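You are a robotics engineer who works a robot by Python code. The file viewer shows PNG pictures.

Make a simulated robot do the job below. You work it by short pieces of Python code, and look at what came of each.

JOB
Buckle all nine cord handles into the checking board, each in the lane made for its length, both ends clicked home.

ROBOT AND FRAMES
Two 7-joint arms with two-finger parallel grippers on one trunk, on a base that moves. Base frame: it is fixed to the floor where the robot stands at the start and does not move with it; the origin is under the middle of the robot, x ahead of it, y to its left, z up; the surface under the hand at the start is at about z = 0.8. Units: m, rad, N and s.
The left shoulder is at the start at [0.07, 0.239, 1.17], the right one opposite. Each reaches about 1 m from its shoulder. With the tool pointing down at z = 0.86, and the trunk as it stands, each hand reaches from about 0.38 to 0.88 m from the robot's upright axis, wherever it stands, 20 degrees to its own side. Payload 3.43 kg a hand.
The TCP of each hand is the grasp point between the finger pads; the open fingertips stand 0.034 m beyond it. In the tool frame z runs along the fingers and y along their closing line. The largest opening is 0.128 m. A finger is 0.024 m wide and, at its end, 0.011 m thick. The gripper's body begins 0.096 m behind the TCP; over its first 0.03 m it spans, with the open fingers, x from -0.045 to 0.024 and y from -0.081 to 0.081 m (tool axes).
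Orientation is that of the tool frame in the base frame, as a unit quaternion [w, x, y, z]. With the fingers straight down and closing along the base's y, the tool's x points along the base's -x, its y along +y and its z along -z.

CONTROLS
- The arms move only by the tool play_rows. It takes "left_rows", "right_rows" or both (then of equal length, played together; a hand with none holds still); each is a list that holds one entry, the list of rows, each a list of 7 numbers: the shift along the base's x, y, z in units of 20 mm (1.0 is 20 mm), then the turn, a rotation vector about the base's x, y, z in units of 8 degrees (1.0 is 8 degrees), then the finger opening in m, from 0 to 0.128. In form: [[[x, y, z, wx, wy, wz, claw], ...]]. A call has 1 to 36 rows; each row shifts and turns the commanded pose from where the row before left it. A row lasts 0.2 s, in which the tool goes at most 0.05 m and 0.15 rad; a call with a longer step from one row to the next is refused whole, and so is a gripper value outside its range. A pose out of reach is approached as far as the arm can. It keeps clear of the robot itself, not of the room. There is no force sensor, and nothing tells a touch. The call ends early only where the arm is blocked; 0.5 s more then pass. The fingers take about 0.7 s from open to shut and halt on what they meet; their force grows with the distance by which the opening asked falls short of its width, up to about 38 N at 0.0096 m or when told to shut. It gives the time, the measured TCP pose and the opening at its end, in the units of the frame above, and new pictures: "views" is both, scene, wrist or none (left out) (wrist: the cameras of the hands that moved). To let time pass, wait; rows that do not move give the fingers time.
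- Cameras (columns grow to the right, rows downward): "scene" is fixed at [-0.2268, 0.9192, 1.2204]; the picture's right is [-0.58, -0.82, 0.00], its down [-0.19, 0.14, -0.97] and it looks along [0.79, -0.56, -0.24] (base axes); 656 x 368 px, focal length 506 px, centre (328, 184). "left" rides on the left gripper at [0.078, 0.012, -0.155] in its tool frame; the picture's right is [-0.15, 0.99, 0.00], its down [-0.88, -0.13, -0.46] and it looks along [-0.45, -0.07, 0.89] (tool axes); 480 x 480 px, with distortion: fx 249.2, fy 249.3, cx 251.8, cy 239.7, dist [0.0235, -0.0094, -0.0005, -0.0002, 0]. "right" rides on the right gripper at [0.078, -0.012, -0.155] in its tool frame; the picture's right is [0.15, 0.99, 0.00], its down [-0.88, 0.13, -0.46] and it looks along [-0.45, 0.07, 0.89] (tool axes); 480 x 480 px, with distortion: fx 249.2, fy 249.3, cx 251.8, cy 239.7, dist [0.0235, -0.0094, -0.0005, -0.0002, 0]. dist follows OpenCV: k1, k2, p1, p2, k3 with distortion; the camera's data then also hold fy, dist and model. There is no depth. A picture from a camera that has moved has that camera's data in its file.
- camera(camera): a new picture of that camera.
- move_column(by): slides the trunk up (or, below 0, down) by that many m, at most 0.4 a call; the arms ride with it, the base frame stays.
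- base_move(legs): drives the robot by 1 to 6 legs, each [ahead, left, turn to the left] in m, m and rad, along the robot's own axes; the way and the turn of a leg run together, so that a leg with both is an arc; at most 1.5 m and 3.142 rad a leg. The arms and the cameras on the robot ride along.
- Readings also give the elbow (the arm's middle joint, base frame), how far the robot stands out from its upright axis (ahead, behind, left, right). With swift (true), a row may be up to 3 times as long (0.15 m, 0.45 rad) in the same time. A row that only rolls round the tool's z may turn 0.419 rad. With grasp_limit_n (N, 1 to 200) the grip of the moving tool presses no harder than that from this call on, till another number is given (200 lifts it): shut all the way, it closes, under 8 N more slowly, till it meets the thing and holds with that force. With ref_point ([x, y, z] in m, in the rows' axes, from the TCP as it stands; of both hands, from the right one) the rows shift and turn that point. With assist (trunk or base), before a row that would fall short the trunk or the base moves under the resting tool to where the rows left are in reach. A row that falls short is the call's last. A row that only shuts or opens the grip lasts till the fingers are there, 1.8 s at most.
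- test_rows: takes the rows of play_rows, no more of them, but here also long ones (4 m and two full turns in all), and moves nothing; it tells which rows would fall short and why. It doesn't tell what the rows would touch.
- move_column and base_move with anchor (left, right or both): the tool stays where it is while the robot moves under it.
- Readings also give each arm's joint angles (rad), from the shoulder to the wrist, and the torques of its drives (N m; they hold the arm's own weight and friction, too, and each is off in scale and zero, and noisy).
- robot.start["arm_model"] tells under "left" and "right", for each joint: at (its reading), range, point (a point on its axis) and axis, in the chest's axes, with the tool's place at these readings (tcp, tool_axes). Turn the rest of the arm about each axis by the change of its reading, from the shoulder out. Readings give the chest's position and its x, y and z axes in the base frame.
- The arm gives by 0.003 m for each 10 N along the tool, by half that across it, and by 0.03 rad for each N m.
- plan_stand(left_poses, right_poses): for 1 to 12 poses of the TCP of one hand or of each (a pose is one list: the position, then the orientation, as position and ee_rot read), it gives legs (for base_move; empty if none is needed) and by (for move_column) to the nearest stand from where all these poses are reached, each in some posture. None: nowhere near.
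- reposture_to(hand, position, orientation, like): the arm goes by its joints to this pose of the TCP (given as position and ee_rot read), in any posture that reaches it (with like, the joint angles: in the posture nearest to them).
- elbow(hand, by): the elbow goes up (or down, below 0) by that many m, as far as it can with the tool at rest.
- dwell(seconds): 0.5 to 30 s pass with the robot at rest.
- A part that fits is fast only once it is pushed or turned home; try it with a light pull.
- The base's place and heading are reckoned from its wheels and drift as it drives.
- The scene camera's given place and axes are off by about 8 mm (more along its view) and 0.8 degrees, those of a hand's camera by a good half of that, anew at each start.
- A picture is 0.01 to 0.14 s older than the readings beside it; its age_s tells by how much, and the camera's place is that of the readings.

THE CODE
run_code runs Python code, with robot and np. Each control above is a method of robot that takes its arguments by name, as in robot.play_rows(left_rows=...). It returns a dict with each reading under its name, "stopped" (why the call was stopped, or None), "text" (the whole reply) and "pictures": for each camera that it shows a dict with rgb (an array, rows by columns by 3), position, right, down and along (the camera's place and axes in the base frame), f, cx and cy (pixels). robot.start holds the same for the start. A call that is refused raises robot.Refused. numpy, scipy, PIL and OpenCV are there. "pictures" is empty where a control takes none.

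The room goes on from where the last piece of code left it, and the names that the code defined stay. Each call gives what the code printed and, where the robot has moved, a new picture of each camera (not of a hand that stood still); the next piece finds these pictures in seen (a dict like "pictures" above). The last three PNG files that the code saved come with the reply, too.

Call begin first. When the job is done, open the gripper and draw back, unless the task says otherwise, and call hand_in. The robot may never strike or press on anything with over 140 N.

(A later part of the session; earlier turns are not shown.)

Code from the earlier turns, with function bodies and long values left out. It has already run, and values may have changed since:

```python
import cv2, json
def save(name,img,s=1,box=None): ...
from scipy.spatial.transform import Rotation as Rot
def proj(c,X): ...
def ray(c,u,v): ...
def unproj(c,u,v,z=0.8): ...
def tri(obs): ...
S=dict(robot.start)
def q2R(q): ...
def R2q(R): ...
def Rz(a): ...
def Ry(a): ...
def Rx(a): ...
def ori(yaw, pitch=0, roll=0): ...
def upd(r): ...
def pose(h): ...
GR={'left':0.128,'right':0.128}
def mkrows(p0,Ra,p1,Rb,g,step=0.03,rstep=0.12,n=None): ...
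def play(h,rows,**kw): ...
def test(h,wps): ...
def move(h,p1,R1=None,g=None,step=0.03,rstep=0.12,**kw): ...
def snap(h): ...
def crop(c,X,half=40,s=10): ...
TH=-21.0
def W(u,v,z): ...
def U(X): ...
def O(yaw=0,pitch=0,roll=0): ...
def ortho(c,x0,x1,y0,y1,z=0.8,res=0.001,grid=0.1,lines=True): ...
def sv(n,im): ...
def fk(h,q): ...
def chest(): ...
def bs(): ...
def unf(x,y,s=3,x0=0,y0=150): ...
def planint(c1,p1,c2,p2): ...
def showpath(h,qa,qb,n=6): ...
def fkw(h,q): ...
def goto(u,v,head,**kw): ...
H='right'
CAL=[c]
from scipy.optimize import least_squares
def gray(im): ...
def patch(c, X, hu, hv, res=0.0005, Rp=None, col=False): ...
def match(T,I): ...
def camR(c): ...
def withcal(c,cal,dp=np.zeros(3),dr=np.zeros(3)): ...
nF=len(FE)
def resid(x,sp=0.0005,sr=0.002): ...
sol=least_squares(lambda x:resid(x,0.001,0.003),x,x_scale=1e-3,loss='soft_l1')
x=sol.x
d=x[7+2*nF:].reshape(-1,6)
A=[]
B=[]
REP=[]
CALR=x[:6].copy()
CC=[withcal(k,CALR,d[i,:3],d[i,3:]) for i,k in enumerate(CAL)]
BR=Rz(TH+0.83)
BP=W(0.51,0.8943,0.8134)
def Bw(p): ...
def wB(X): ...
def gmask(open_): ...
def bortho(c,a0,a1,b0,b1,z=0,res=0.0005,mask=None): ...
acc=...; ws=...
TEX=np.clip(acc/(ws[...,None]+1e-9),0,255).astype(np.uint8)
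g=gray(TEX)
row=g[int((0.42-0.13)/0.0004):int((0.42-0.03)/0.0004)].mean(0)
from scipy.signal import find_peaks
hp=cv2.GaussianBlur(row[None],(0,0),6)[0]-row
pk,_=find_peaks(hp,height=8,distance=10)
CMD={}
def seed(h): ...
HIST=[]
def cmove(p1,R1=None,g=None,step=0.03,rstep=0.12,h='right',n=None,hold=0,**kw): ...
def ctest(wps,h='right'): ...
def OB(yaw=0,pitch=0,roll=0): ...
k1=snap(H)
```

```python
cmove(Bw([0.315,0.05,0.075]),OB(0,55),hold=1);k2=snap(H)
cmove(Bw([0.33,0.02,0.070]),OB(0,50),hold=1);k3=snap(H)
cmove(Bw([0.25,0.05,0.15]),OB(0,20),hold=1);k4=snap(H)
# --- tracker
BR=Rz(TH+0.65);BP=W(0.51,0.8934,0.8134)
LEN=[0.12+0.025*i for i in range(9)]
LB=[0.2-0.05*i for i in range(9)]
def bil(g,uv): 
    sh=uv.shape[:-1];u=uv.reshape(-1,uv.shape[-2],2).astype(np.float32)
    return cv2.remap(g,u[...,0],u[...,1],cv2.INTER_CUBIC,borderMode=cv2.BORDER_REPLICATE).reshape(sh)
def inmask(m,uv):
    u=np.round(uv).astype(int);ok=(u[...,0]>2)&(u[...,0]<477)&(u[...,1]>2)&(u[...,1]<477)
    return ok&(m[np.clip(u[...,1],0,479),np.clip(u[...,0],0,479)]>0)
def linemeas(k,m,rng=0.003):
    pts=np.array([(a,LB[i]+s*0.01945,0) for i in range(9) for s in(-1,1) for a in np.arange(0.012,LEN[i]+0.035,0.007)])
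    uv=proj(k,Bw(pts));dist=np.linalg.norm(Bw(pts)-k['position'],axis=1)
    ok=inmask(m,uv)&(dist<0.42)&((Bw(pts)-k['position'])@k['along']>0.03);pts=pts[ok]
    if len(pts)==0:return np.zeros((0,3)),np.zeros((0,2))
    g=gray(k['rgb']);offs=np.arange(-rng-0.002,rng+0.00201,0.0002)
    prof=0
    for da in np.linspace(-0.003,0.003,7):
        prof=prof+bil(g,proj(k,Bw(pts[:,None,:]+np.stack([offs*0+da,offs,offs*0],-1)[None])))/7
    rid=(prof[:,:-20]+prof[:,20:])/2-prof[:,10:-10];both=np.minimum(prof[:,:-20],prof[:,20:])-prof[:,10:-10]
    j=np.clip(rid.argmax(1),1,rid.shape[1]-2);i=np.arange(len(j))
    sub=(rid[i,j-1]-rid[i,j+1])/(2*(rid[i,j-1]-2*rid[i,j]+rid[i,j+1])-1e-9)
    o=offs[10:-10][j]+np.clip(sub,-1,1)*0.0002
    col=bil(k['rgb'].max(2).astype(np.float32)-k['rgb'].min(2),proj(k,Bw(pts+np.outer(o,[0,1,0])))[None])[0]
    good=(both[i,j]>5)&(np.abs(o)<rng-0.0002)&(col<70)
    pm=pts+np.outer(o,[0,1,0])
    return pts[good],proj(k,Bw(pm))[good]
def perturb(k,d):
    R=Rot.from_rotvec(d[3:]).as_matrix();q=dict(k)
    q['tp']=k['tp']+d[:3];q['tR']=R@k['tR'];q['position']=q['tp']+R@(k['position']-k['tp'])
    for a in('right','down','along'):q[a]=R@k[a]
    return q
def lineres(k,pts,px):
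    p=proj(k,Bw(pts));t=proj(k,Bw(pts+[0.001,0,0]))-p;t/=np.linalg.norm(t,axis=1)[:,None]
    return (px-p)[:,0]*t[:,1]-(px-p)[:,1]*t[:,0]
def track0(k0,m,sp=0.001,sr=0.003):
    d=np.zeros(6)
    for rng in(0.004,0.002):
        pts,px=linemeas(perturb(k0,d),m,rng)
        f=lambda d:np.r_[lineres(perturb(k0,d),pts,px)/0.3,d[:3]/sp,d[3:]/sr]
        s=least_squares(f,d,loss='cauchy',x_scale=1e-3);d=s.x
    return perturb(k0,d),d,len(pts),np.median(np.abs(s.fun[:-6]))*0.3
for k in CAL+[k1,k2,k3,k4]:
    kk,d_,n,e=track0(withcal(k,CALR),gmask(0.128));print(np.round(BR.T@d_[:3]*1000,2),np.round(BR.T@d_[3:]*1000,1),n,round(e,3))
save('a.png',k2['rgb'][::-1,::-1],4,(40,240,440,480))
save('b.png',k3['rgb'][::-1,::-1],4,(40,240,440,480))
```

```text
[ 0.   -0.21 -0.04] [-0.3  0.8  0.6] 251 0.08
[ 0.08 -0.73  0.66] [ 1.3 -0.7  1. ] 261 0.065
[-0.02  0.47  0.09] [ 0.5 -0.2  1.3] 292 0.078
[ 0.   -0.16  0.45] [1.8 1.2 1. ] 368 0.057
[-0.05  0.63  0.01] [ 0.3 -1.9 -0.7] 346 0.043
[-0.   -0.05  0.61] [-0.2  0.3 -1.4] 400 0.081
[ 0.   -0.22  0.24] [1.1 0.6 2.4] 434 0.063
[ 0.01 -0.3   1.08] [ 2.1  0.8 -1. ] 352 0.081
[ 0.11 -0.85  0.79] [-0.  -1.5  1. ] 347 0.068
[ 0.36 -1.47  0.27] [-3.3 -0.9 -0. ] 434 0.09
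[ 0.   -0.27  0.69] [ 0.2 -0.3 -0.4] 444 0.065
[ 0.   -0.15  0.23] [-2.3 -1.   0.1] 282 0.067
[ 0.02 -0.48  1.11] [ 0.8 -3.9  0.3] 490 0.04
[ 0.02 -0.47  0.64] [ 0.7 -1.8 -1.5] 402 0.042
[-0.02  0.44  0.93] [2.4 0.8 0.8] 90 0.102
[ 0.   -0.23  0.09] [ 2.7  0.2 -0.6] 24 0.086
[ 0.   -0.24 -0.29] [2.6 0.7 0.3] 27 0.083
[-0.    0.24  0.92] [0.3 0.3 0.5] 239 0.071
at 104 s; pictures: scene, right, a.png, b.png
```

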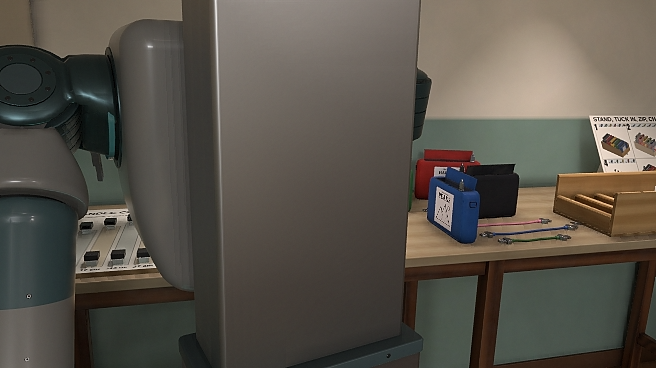

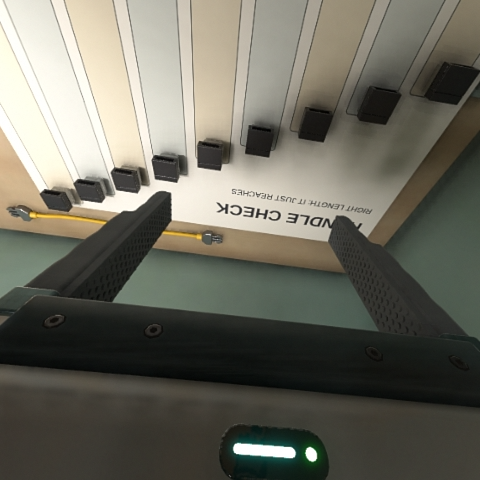

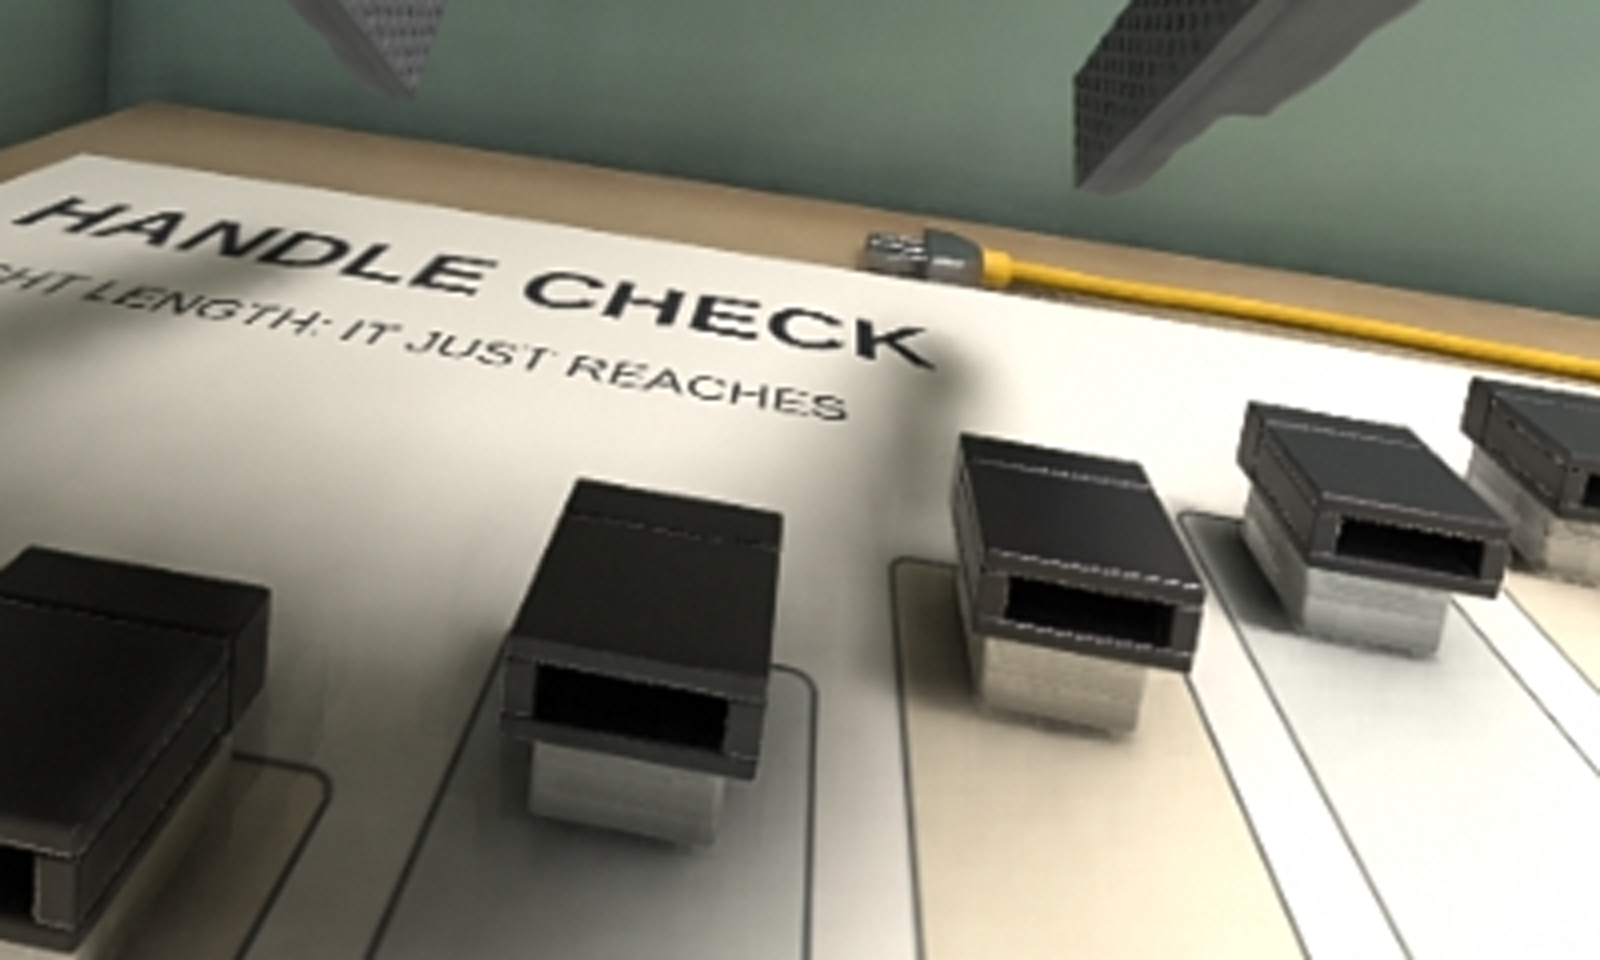

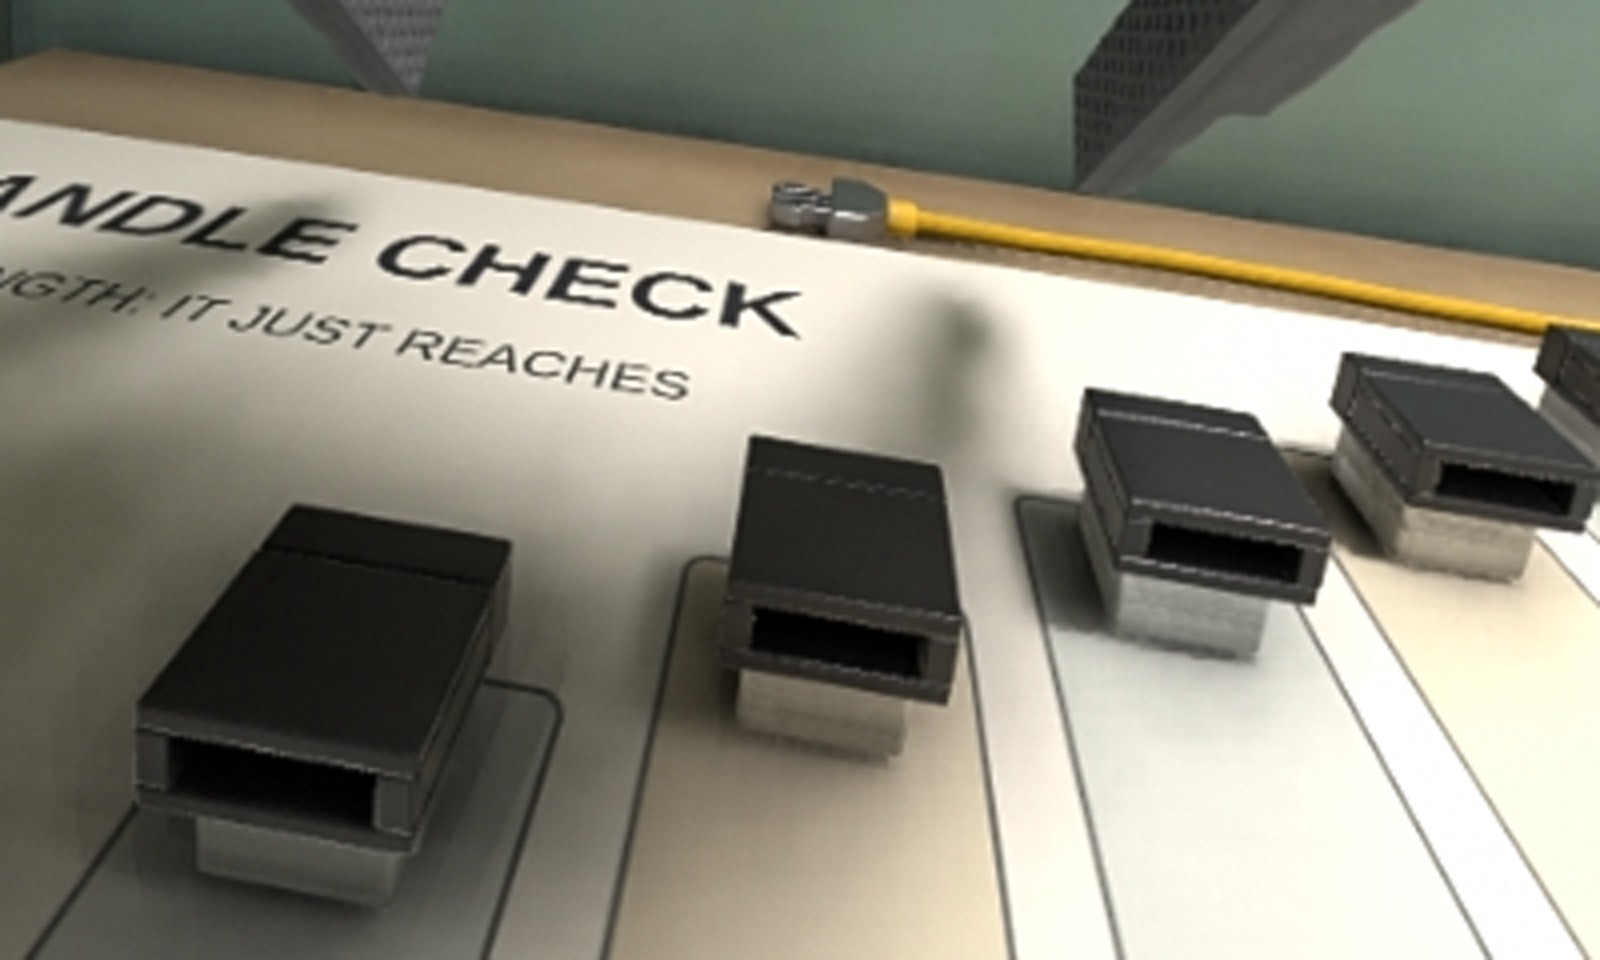

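```python
SP=dict(an=0.0,af=0.044,L=0.028,w=0.0125,z0=0.012,z1=0.023,b=0.0)
def sockpt(SP,i,far,t):
    # t: (s along depth 0..1 from mouth, y -1..1, z 0..1)
    t=np.asarray(t,float);i=np.asarray(i);far=np.asarray(far)
    a=np.where(far,SP['af']+0.12+0.025*i+t[...,0]*SP['L'],SP['an']-t[...,0]*SP['L'])
    return np.stack([a,0.2-0.05*i+SP['b']+t[...,1]*SP['w'],SP['z0']+t[...,2]*(SP['z1']-SP['z0'])],-1)
def edgecands(k,SP,skip=()):
    cb=wB(k['position']);out=[]
    lims=[(0,1),(-1,1),(0,1)]
    for i in range(9):
      for far in(0,1):
        ctr=sockpt(SP,i,far,[.5,0,.5])
        if np.linalg.norm(ctr-cb)>0.4 or (Bw(ctr)-k['position'])@k['along']<0.04:continue
        def vis(ax,val):
            t=[.5,0,.5];t[ax]=val;p=sockpt(SP,i,far,t);return (p-ctr)@(cb-p)>0
        for ax in range(3):
            o=[j for j in range(3) if j!=ax]
            for v0 in lims[o[0]]:
                for v1 in lims[o[1]]:
                    if vis(o[0],v0)==vis(o[1],v1):continue
                    if (i,far) in skip and o[0]==0 and v0==0:continue
                    if ax==2:continue
                    for s in (0.2,0.4,0.6,0.8):
                        t=[0,0,0];t[ax]=lims[ax][0]+s*(lims[ax][1]-lims[ax][0]);t[o[0]]=v0;t[o[1]]=v1
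                        out.append([i,far]+t+[ax])
    return np.array(out).reshape(-1,6)
def edgegeo(k,SP,E):
    P=sockpt(SP,E[:,0],E[:,1],E[:,2:5]);p=proj(k,Bw(P))
    t=proj(k,Bw(P+np.eye(3)[E[:,5].astype(int)]*0.001))-p;t/=np.linalg.norm(t,axis=1)[:,None]
    n=np.stack([t[:,1],-t[:,0]],1);c=proj(k,Bw(sockpt(SP,E[:,0],E[:,1],np.tile([.5,0,.5],(len(E),1)))))
    n*=np.sign(((p-c)*n).sum(1))[:,None]
    return p,t,n
def edgemeas(k,SP,m,rng=3,skip=()):
    E=edgecands(k,SP,skip)
    if len(E)==0:return E,np.zeros((0,2))
    p,t,n=edgegeo(k,SP,E);ok=inmask(m,p);E,p,t,n=E[ok],p[ok],t[ok],n[ok]
    if len(E)==0:return E,np.zeros((0,2))
    g=gray(k['rgb']);offs=np.arange(-rng-2,rng+2.01,0.25);prof=0
    for dt in(-1.5,-.75,0,.75,1.5): prof=prof+bil(g,p[:,None]+offs[None,:,None]*n[:,None]+dt*t[:,None])/5
    gr=prof[:,10:-6]-prof[:,6:-10];j=np.clip(gr.argmax(1),1,gr.shape[1]-2);i=np.arange(len(j))
    sub=np.clip((gr[i,j-1]-gr[i,j+1])/(2*(gr[i,j-1]-2*gr[i,j]+gr[i,j+1])-1e-9),-1,1)
    o=offs[8:-8][j]+sub*0.25
    good=(prof[i,j+16]-prof[i,j]>55)&(np.abs(o)<rng-0.3)&(prof[i,j]<140)
    return E[good],(p+o[:,None]*n)[good]
def edgeres(k,SP,E,px):
    if len(E)==0:return np.zeros(0)
    p,t,n=edgegeo(k,SP,E);return((px-p)*n).sum(1)
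VS=CAL+[k1,k2,k3,k4]+REP
BP=W(0.51,0.8934,0.8129)
KS=[track0(withcal(k,CALR),gmask(0.128))[0] for k in VS]
def drawsock(k,SP,s=4):
    im=cv2.resize(k['rgb'],None,fx=s,fy=s,interpolation=cv2.INTER_CUBIC)
    for i in range(9):
      for far in(0,1):
        if (Bw(sockpt(SP,i,far,[.5,0,.5]))-k['position'])@k['along']<0.04:continue
        for ta,tb in [((0,y,z),(1,y,z)) for y in(-1,1) for z in(0,1)]+[((x,-1,z),(x,1,z)) for x in(0,1) for z in(0,1)]+[((x,y,0),(x,y,1)) for x in(0,1) for y in(-1,1)]:
            q=(proj(k,Bw(sockpt(SP,i,far,[ta,tb])))+.5)*s-.5
            cv2.line(im,tuple(np.round(q[0]*8).astype(int).tolist()),tuple(np.round(q[1]*8).astype(int).tolist()),(255,0,0),1,cv2.LINE_AA,3)
    return im
sv('a',drawsock(KS[14],SP)[200:1000,200:1800]);sv('b',drawsock(KS[1],SP)[300:1100,200:1800]);sv('c',drawsock(KS[11],SP)[400:1300,100:1900])
```

```text
at 104 s; pictures: a.png, b.png, c.png
```

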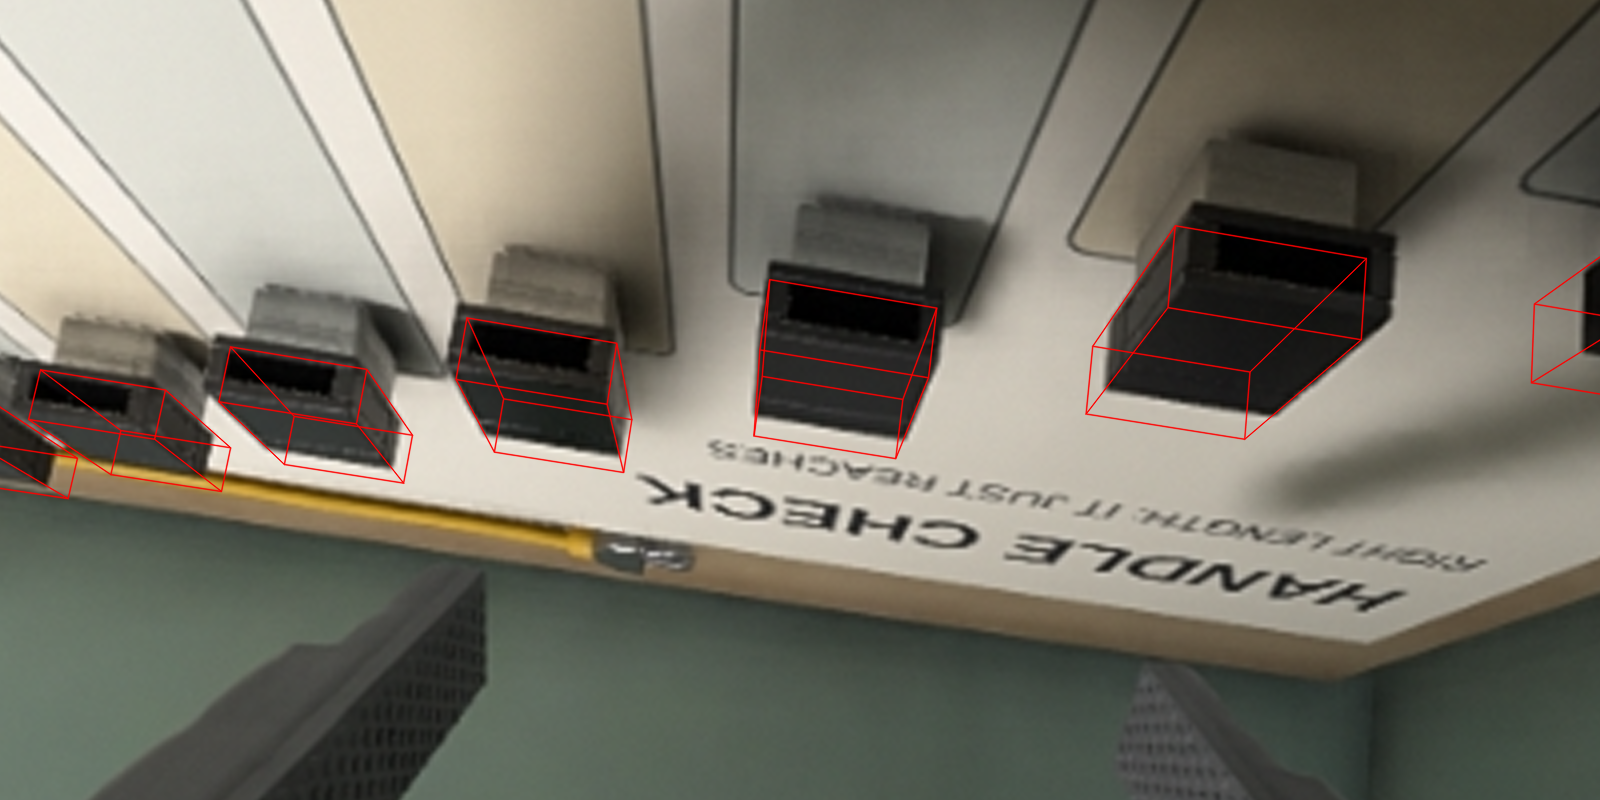

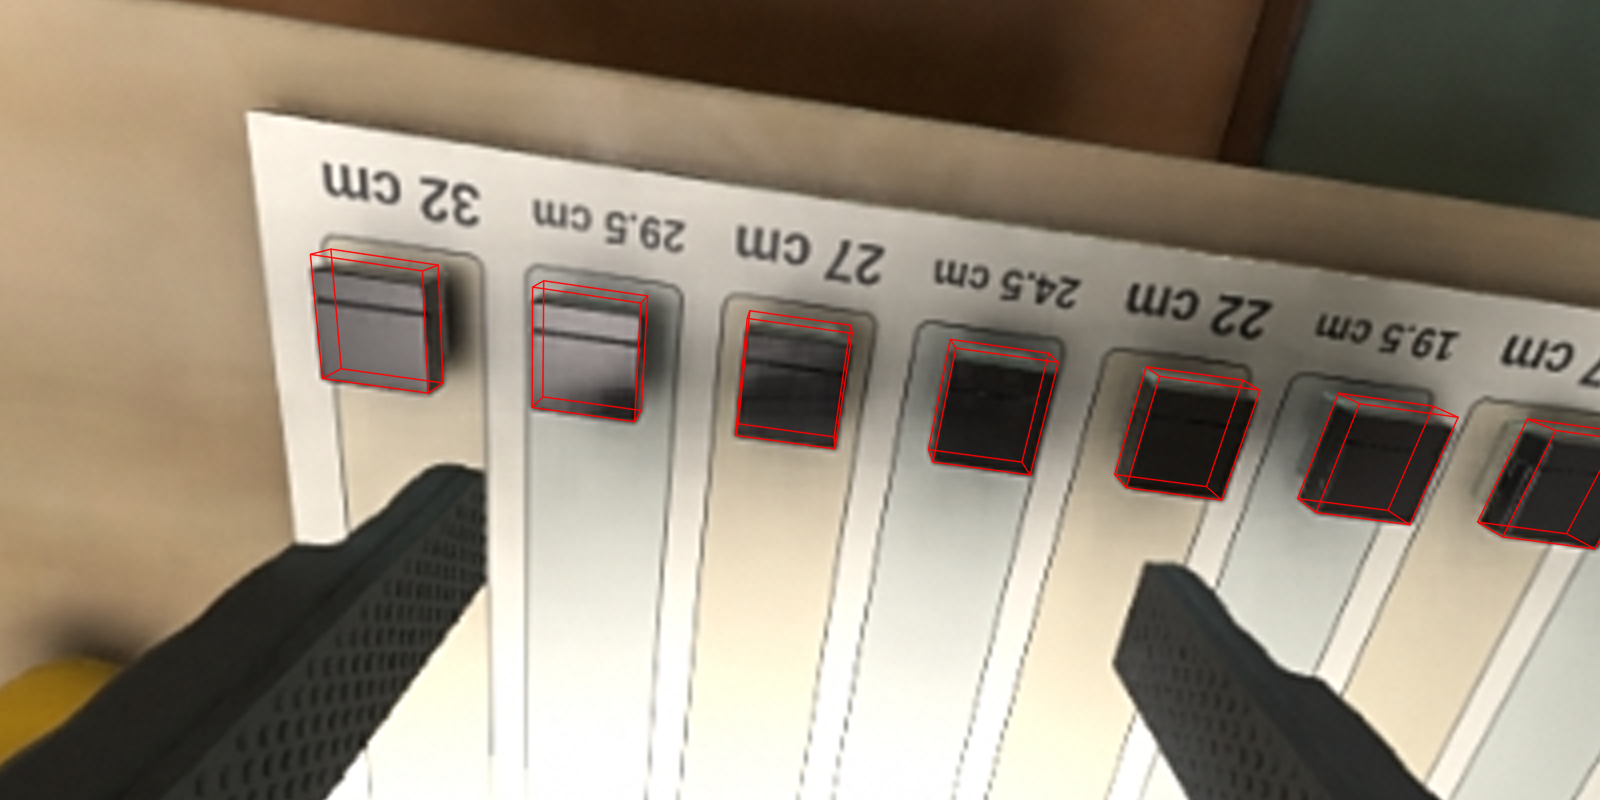

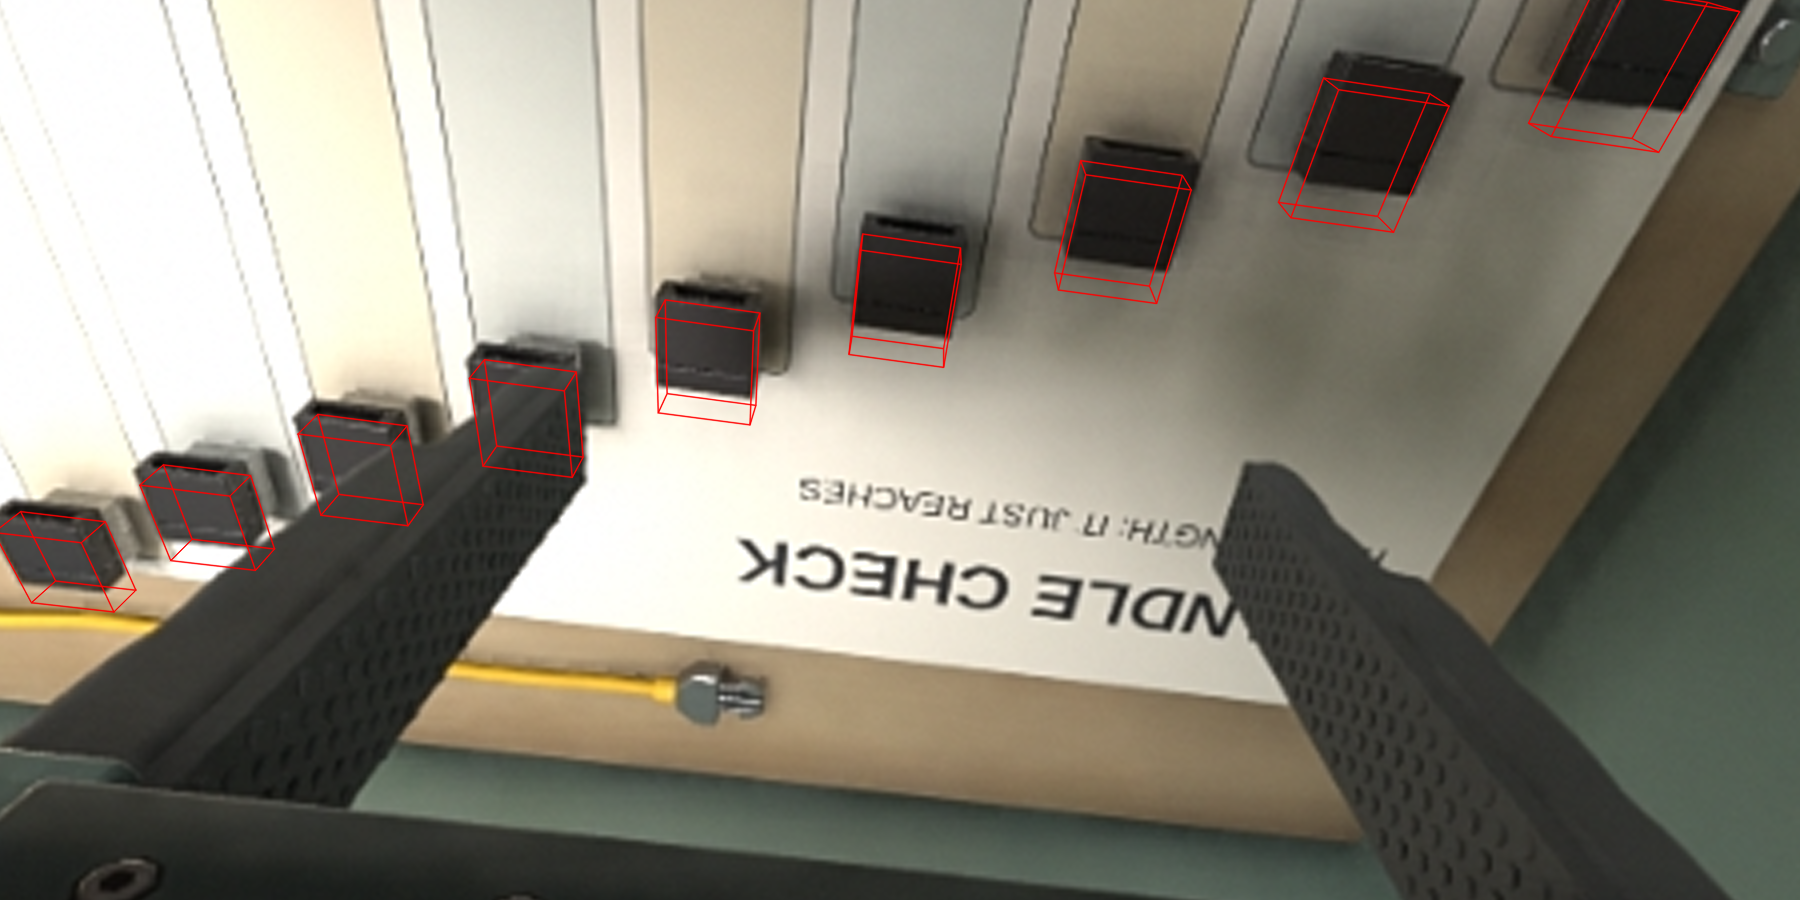

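```python
SP=dict(an=0.0,af=0.0385,L=0.026,w=0.0125,z0=0.012,z1=0.0225,b=0.0)
keys=list(SP)
from scipy.sparse import lil_matrix
M0=gmask(0.128);nV=len(VS)
# unknowns: cal(6), board(a fixed by an=0 -> dx,dy,dz,yaw), socket(6), per view(6)
BP0=BP.copy();BR0=BR.copy()
def unpack(x):
    global BP,BR
    BP=BP0+BR0@x[6:9];BR=BR0@Rot.from_rotvec([0,0,x[9]]).as_matrix()
    sp=dict(zip(keys,np.r_[0,x[10:16]]));D=x[16:].reshape(-1,6)
    return x[:6],sp,D
x=np.r_[CALR,0,0,0,0,[SP[a] for a in keys[1:]],np.zeros(6*nV)]
for i,k in enumerate(VS): x[16+6*i:22+6*i]=track0(withcal(k,CALR),M0)[1]
for it in range(3):
    cal,sp,D=unpack(x);MS=[]
    for k,dd in zip(VS,D):
        kk=perturb(withcal(k,cal),dd);a,b=linemeas(kk,M0,0.002);MS.append((a[::3],b[::3])+edgemeas(kk,sp,M0,3 if it==0 else 2))
    def f(x):
        cal,sp,D=unpack(x);r=[]
        for k,dd,(a,b,E,px) in zip(VS,D,MS):
            kk=perturb(withcal(k,cal),dd);r+=[lineres(kk,a,b)/0.2,edgeres(kk,sp,E,px)/0.3,dd[:3]/0.0006/2,dd[3:]/0.0015/2]
        return np.concatenate(r)
    n=[len(m[0])+len(m[2])+6 for m in MS];J=lil_matrix((sum(n),len(x)));J[:,:16]=1;o=0
    for i,q in enumerate(n):J[o:o+q,16+6*i:22+6*i]=1;o+=q
    s=least_squares(f,x,jac_sparsity=J,loss='cauchy',x_scale='jac',max_nfev=25,tr_options=dict(atol=1e-10,btol=1e-10,maxiter=3000));x=s.x
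    cal,sp,D=unpack(x);print(s.cost,cal,x[6:10],{a:round(float(b)*1000,2) for a,b in sp.items()},sum(len(m[2]) for m in MS))
print(np.round(D.std(0)*1000,2))
Jd=s.jac.toarray();print(np.sqrt(np.diag(np.linalg.inv(Jd.T@Jd)))[:16]*1000)
KS=[perturb(withcal(k,cal),dd) for k,dd in zip(VS,D)]
sv('a',drawsock(KS[15],sp)[100:800,200:1900]);sv('b',drawsock(KS[1],sp)[300:1100,200:1800])
```

```text
538.7566388587306 [-0.0015  0.0005  0.0039  0.0021 -0.011   0.0014] [0.001  0.     0.0001 0.    ] {'an': 0.0, 'af': 37.68, 'L': 25.52, 'w': 12.83, 'z0': 12.66, 'z1': 23.22, 'b': 0.16} 1647
515.5742806783949 [-0.0015  0.0005  0.004   0.0021 -0.011   0.0014] [0.001  0.     0.0001 0.    ] {'an': 0.0, 'af': 37.68, 'L': 25.48, 'w': 12.82, 'z0': 12.63, 'z1': 23.22, 'b': 0.17} 1661
514.5725669425242 [-0.0015  0.0005  0.004   0.0021 -0.011   0.0014] [ 0.001   0.      0.0001 -0.    ] {'an': 0.0, 'af': 37.69, 'L': 25.48, 'w': 12.82, 'z0': 12.64, 'z1': 23.23, 'b': 0.17} 1664
[0.45 0.6  0.49 1.61 1.51 1.02]
[0.667  0.8044 0.9694 0.9024 0.8356 2.2662 0.6698 0.7784 0.9707 2.1801 0.0911 0.039  0.02   0.0509 0.0528 0.0195]
at 104 s; pictures: a.png, b.png
```

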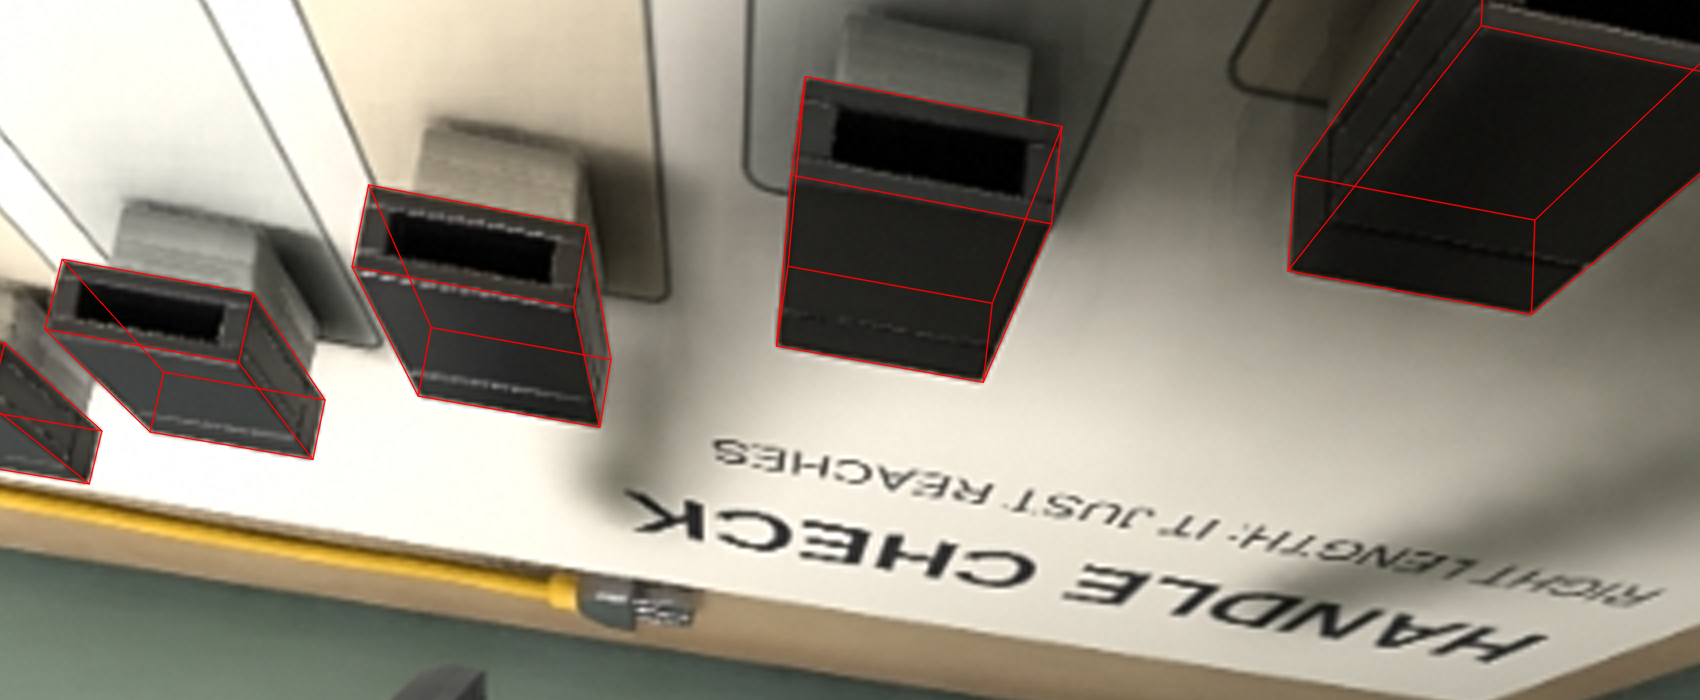

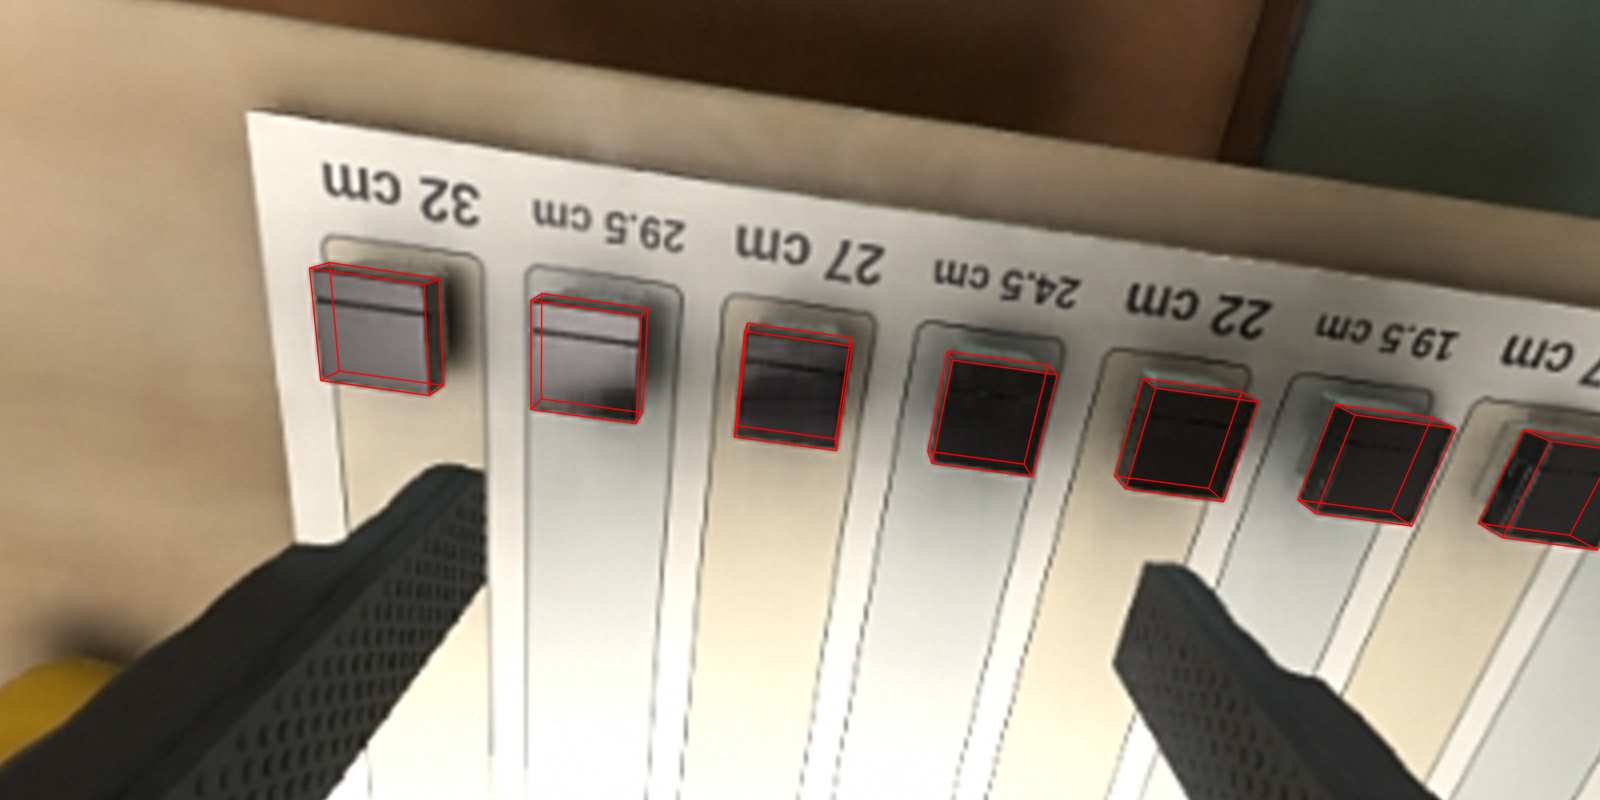

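```python
CALR,SP,D=unpack(x);CALR=CALR.copy();SP={a:float(b) for a,b in SP.items()}
BOARD0=(BP.copy(),BR.copy());print(U(BP),SP)
def snapc(h='right'):
    k=snap(h);q=withcal(k,CALR);q['cmd']=(CMD[h][0].copy(),CMD[h][1].copy());return q
def gotoc(u,v,head):
    p,R=CMD[H];x0,y0,h0=S['robot x, y, heading']
    r=goto(u,v,head)
    ps=[];Rs=[]
    for i in range(1):
        upd(robot.dwell(seconds=0.5));ps.append(pose(H)[0]);Rs.append(pose(H)[1])
        k=withcal(snap(H),CALR);ps.append(k['tp']);Rs.append(k['tR'])
    Rm=Rot.from_matrix(Rs).mean().as_matrix()
    dy=Rot.from_matrix(Rm@R.T).as_rotvec()[2]
    CMD[H]=[np.mean(ps,0),Rz(np.degrees(dy))@R];CMD[H][0][2]=p[2]
    return r
cmove(W(0.58,0.75,1.15),O(0))
gotoc(0.03,0.0,15)
print(U(CMD[H][0]))
cmove(W(0.40,-0.35,1.15),O(-60),hold=1);k=snapc();bs()
sv('a',ortho(k,-0.5,1.0,-1.5,0.3,0.0,0.002))
```

```text
[0.511  0.8934 0.813 ] {'an': 0.0, 'af': 0.03769109496729988, 'L': 0.025475889741950693, 'w': 0.012822982689561245, 'z0': 0.012636227714921889, 'z1': 0.02323093266174224, 'b': 0.00016767710829277067}
base u,v,head [0.0307 0.0153] 15.671492505283343 out [0.576, 0.299, 0.335, 0.473] elbows [-0.2043  0.2385  0.8094] [ 0.5374 -0.2653  1.3602]
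[0.5601 0.0707 1.15  ]
track err [ 0.0208  0.02   -0.0002] [ 0.2489 -0.0618  4.3249] None
base u,v,head [0.0307 0.0153] 15.671492505283343 out [0.359, 0.299, 0.334, 0.742] elbows [-0.2033  0.238   0.814 ] [ 0.3065 -0.599   1.2248]
at 115 s; pictures: scene, right, left, a.png
```

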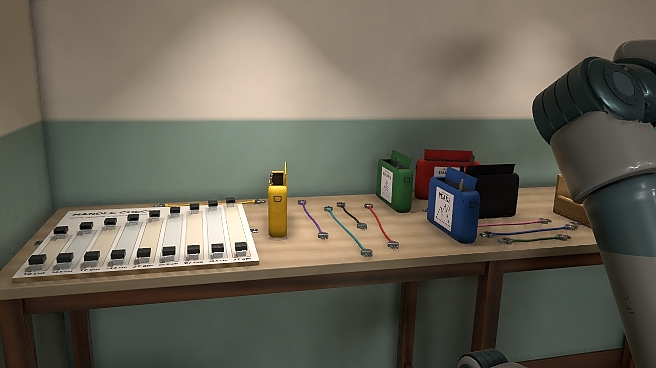

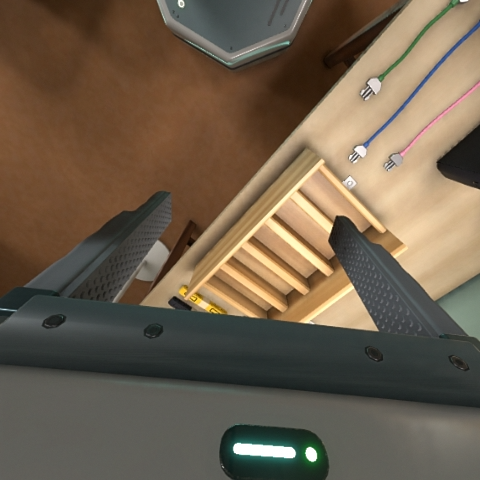

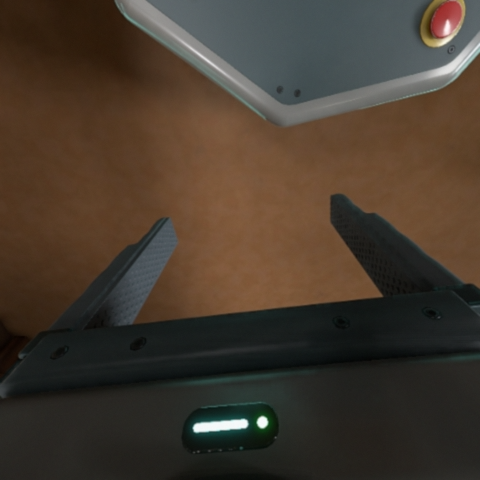

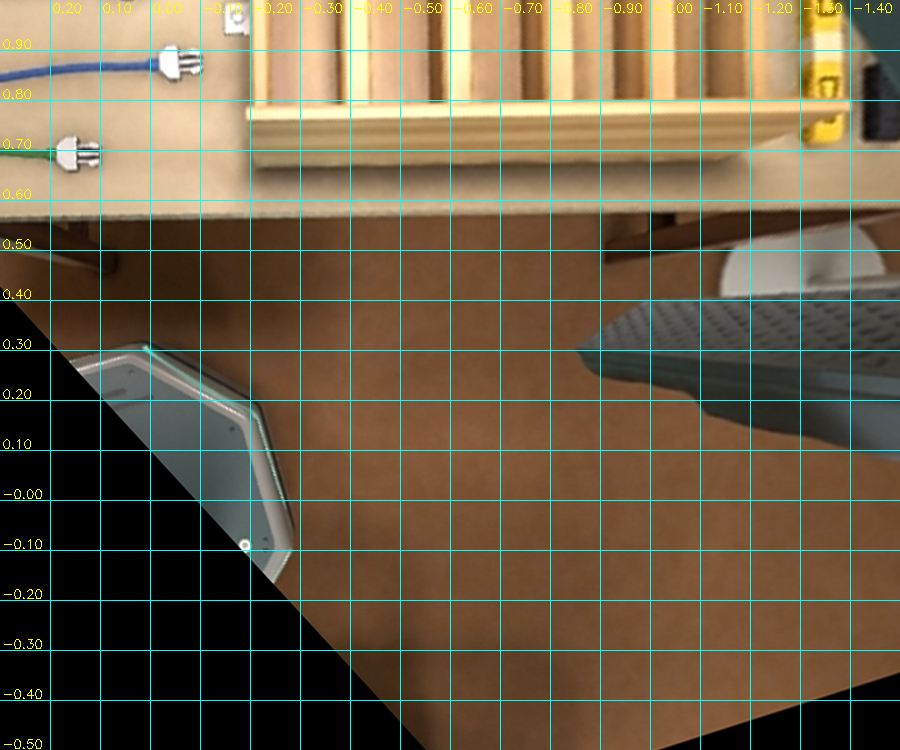

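```python
print(S['text'] if 'text' in S else '')
print(S['right_joint angles'])
def cmove(p1,R1=None,g=None,step=0.03,rstep=0.12,h='right',n=None,hold=0,**kw):
    p,R=CMD[h]
    if R1 is None:R1=R
    if g is not None:GR[h]=g
    rows=mkrows(p,R,p1,R1,GR[h],step,rstep,n)+[[0,0,0,0,0,0,GR[h]]]*hold
    r=play(h,rows,**kw)
    CMD[h]=[np.array(p1,float),R1.copy()]
    p2,R2=pose(h);e=p2-p1;er=Rot.from_matrix(R2@R1.T).as_rotvec()
    HIST.append(np.r_[e,er])
    if np.linalg.norm(e)>0.006 or np.linalg.norm(er)>0.03 or r['stopped']:
        print('track err',e,np.degrees(er),r['stopped'],r['text']);seed(h)
        raise RuntimeError('move fell short')
    return r
def sync(n=4,amp=0.004):
    E=[]
    p0,R0_=CMD[H][0].copy(),CMD[H][1].copy()
    for i in range(n):
        cmove(p0+[0,0,amp*((i+1)%2)],R0_,hold=1);E.append(HIST[-1])
        k=snapc();E.append(np.r_[k['tp']-CMD[H][0],Rot.from_matrix(k['tR']@CMD[H][1].T).as_rotvec()])
    E=np.array(E);m=E.mean(0);print('sync',m*1000,'tcp-cam',(E[::2].mean(0)-E[1::2].mean(0))*1000)
    CMD[H]=[CMD[H][0]+m[:3],Rot.from_rotvec(m[3:]).as_matrix()@CMD[H][1]]
seed(H)
cmove(W(0.50,-0.10,1.15),O(0))
gotoc(0.03,-0.25,15)
cmove(W(0.50,-0.10,1.15),O(0));sync()
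cmove(W(0.56,-0.10,1.12),O(0),hold=1);kA=snapc();bs();print(S['right_joint angles'])
sv('a',ortho(kA,0.4,0.9,-0.4,0.25,0.808,0.0005,0.05))
```

```text
taken
[2.922, 1.499, -2.143, 2.388, -0.904, 2.009, -0.88]
base u,v,head [ 0.0309 -0.252 ] 15.041238930639437 out [0.472, 0.299, 0.334, 0.623] elbows [-0.2035 -0.0248  0.8099] [ 0.4474 -0.702   1.3765]
sync [-0.5431  1.4147 -0.7097 -2.179   4.8936 -1.8412] tcp-cam [-0.2707  0.7546 -0.6306 -2.0508 -0.4623  0.4896]
base u,v,head [ 0.0308 -0.2519] 15.041238930639437 out [0.602, 0.299, 0.335, 0.379] elbows [-0.2035 -0.0248  0.8099] [ 0.5237 -0.4373  1.3942]
[2.154, 0.234, -1.868, 1.649, -1.012, 1.403, -1.593]
at 127 s; pictures: scene, right, left, a.png
```

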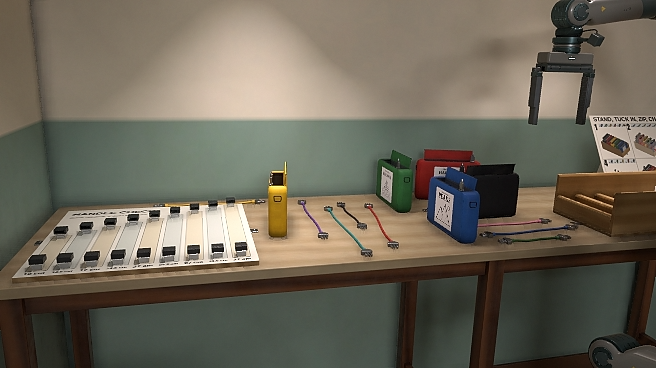

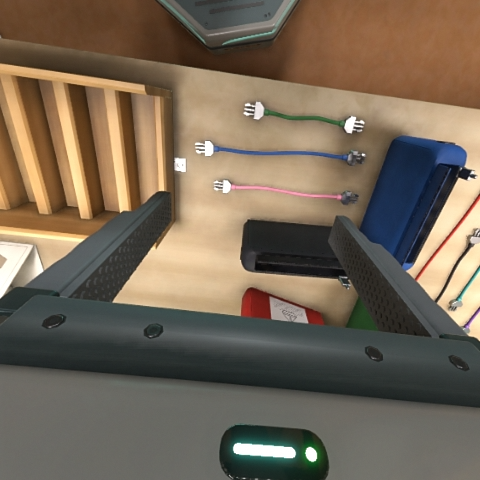

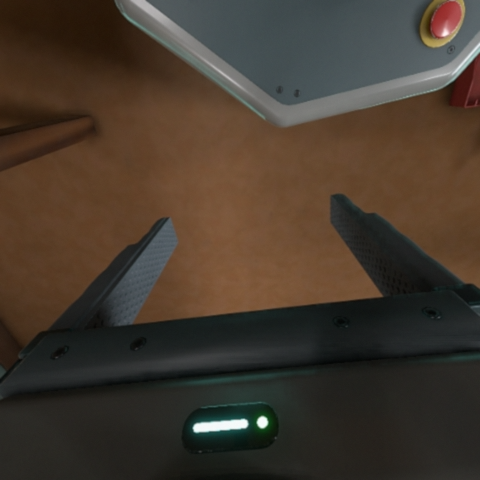

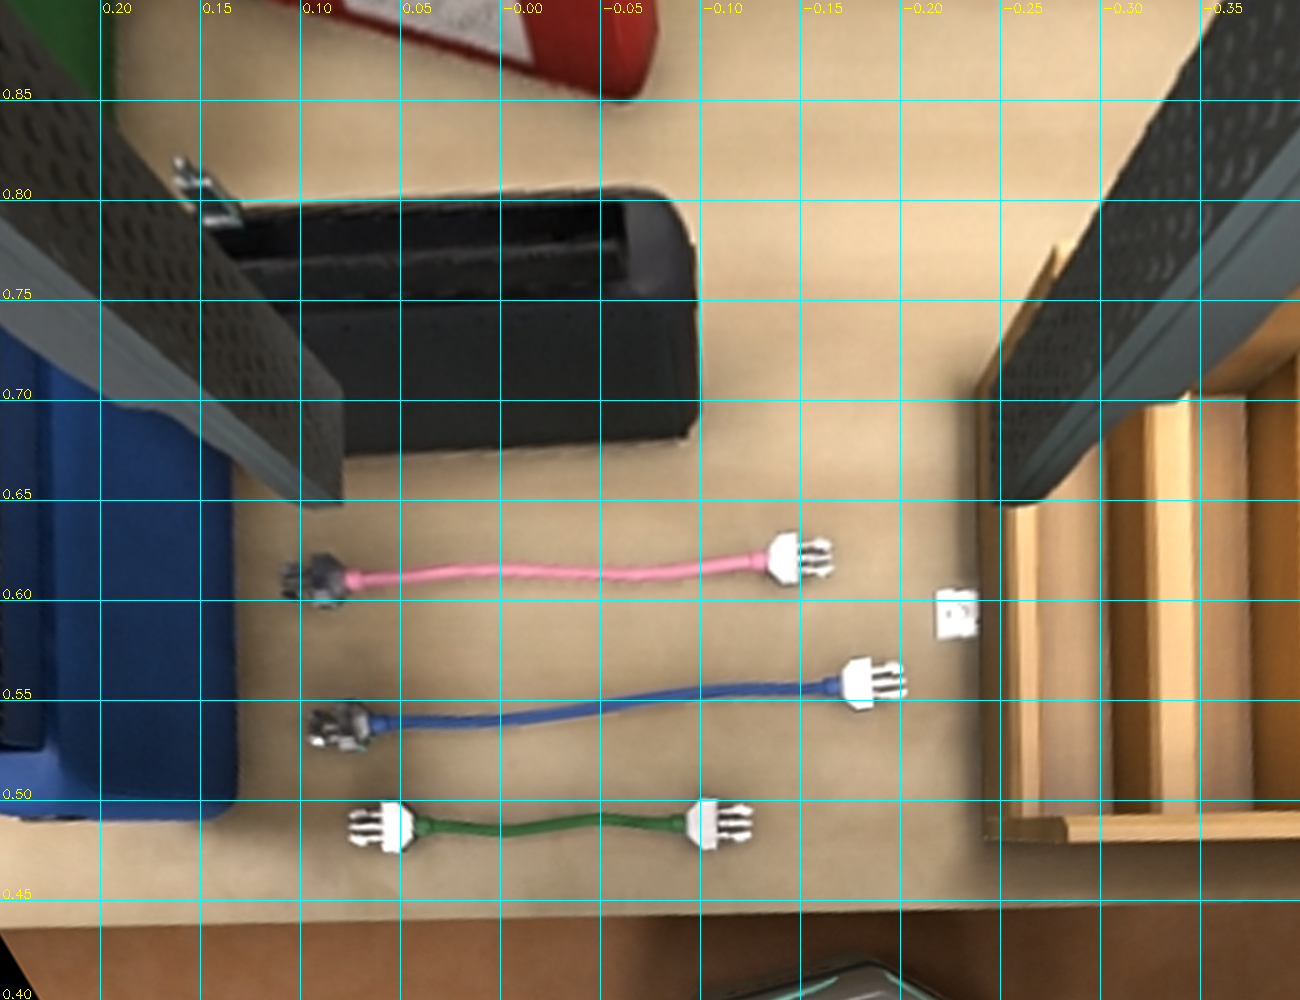

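```python
kl=seen['left'];print('red thing',U(unproj(kl,455,103,0.0)),U(unproj(kl,465,65,0.1)),U(kl['position']))
wp=[(W(0.55,-0.11,0.95),O(0,60)),(W(0.565,-0.11,0.872),O(0,72))]
print(ctest(wp))
cmove(*wp[0],hold=1);kB=snapc()
cmove(*wp[1],step=0.015,hold=1);kC=snapc();bs()
print(U(kC['position']))
save('a.png',kC['rgb'][::-1,::-1],4,(40,260,440,480))
```

```text
red thing [-0.3524  0.0126  0.    ] [-0.2677 -0.0493  0.1   ] [ 0.1141 -0.0119  0.6311]
every row is in reach
base u,v,head [ 0.0309 -0.2519] 15.041238930639437 out [0.609, 0.299, 0.336, 0.312] elbows [-0.2051 -0.0227  0.8103] [ 0.5115 -0.2231  1.2148]
[ 0.3982 -0.1194  0.8484]
at 132 s; pictures: scene, right, a.png
```

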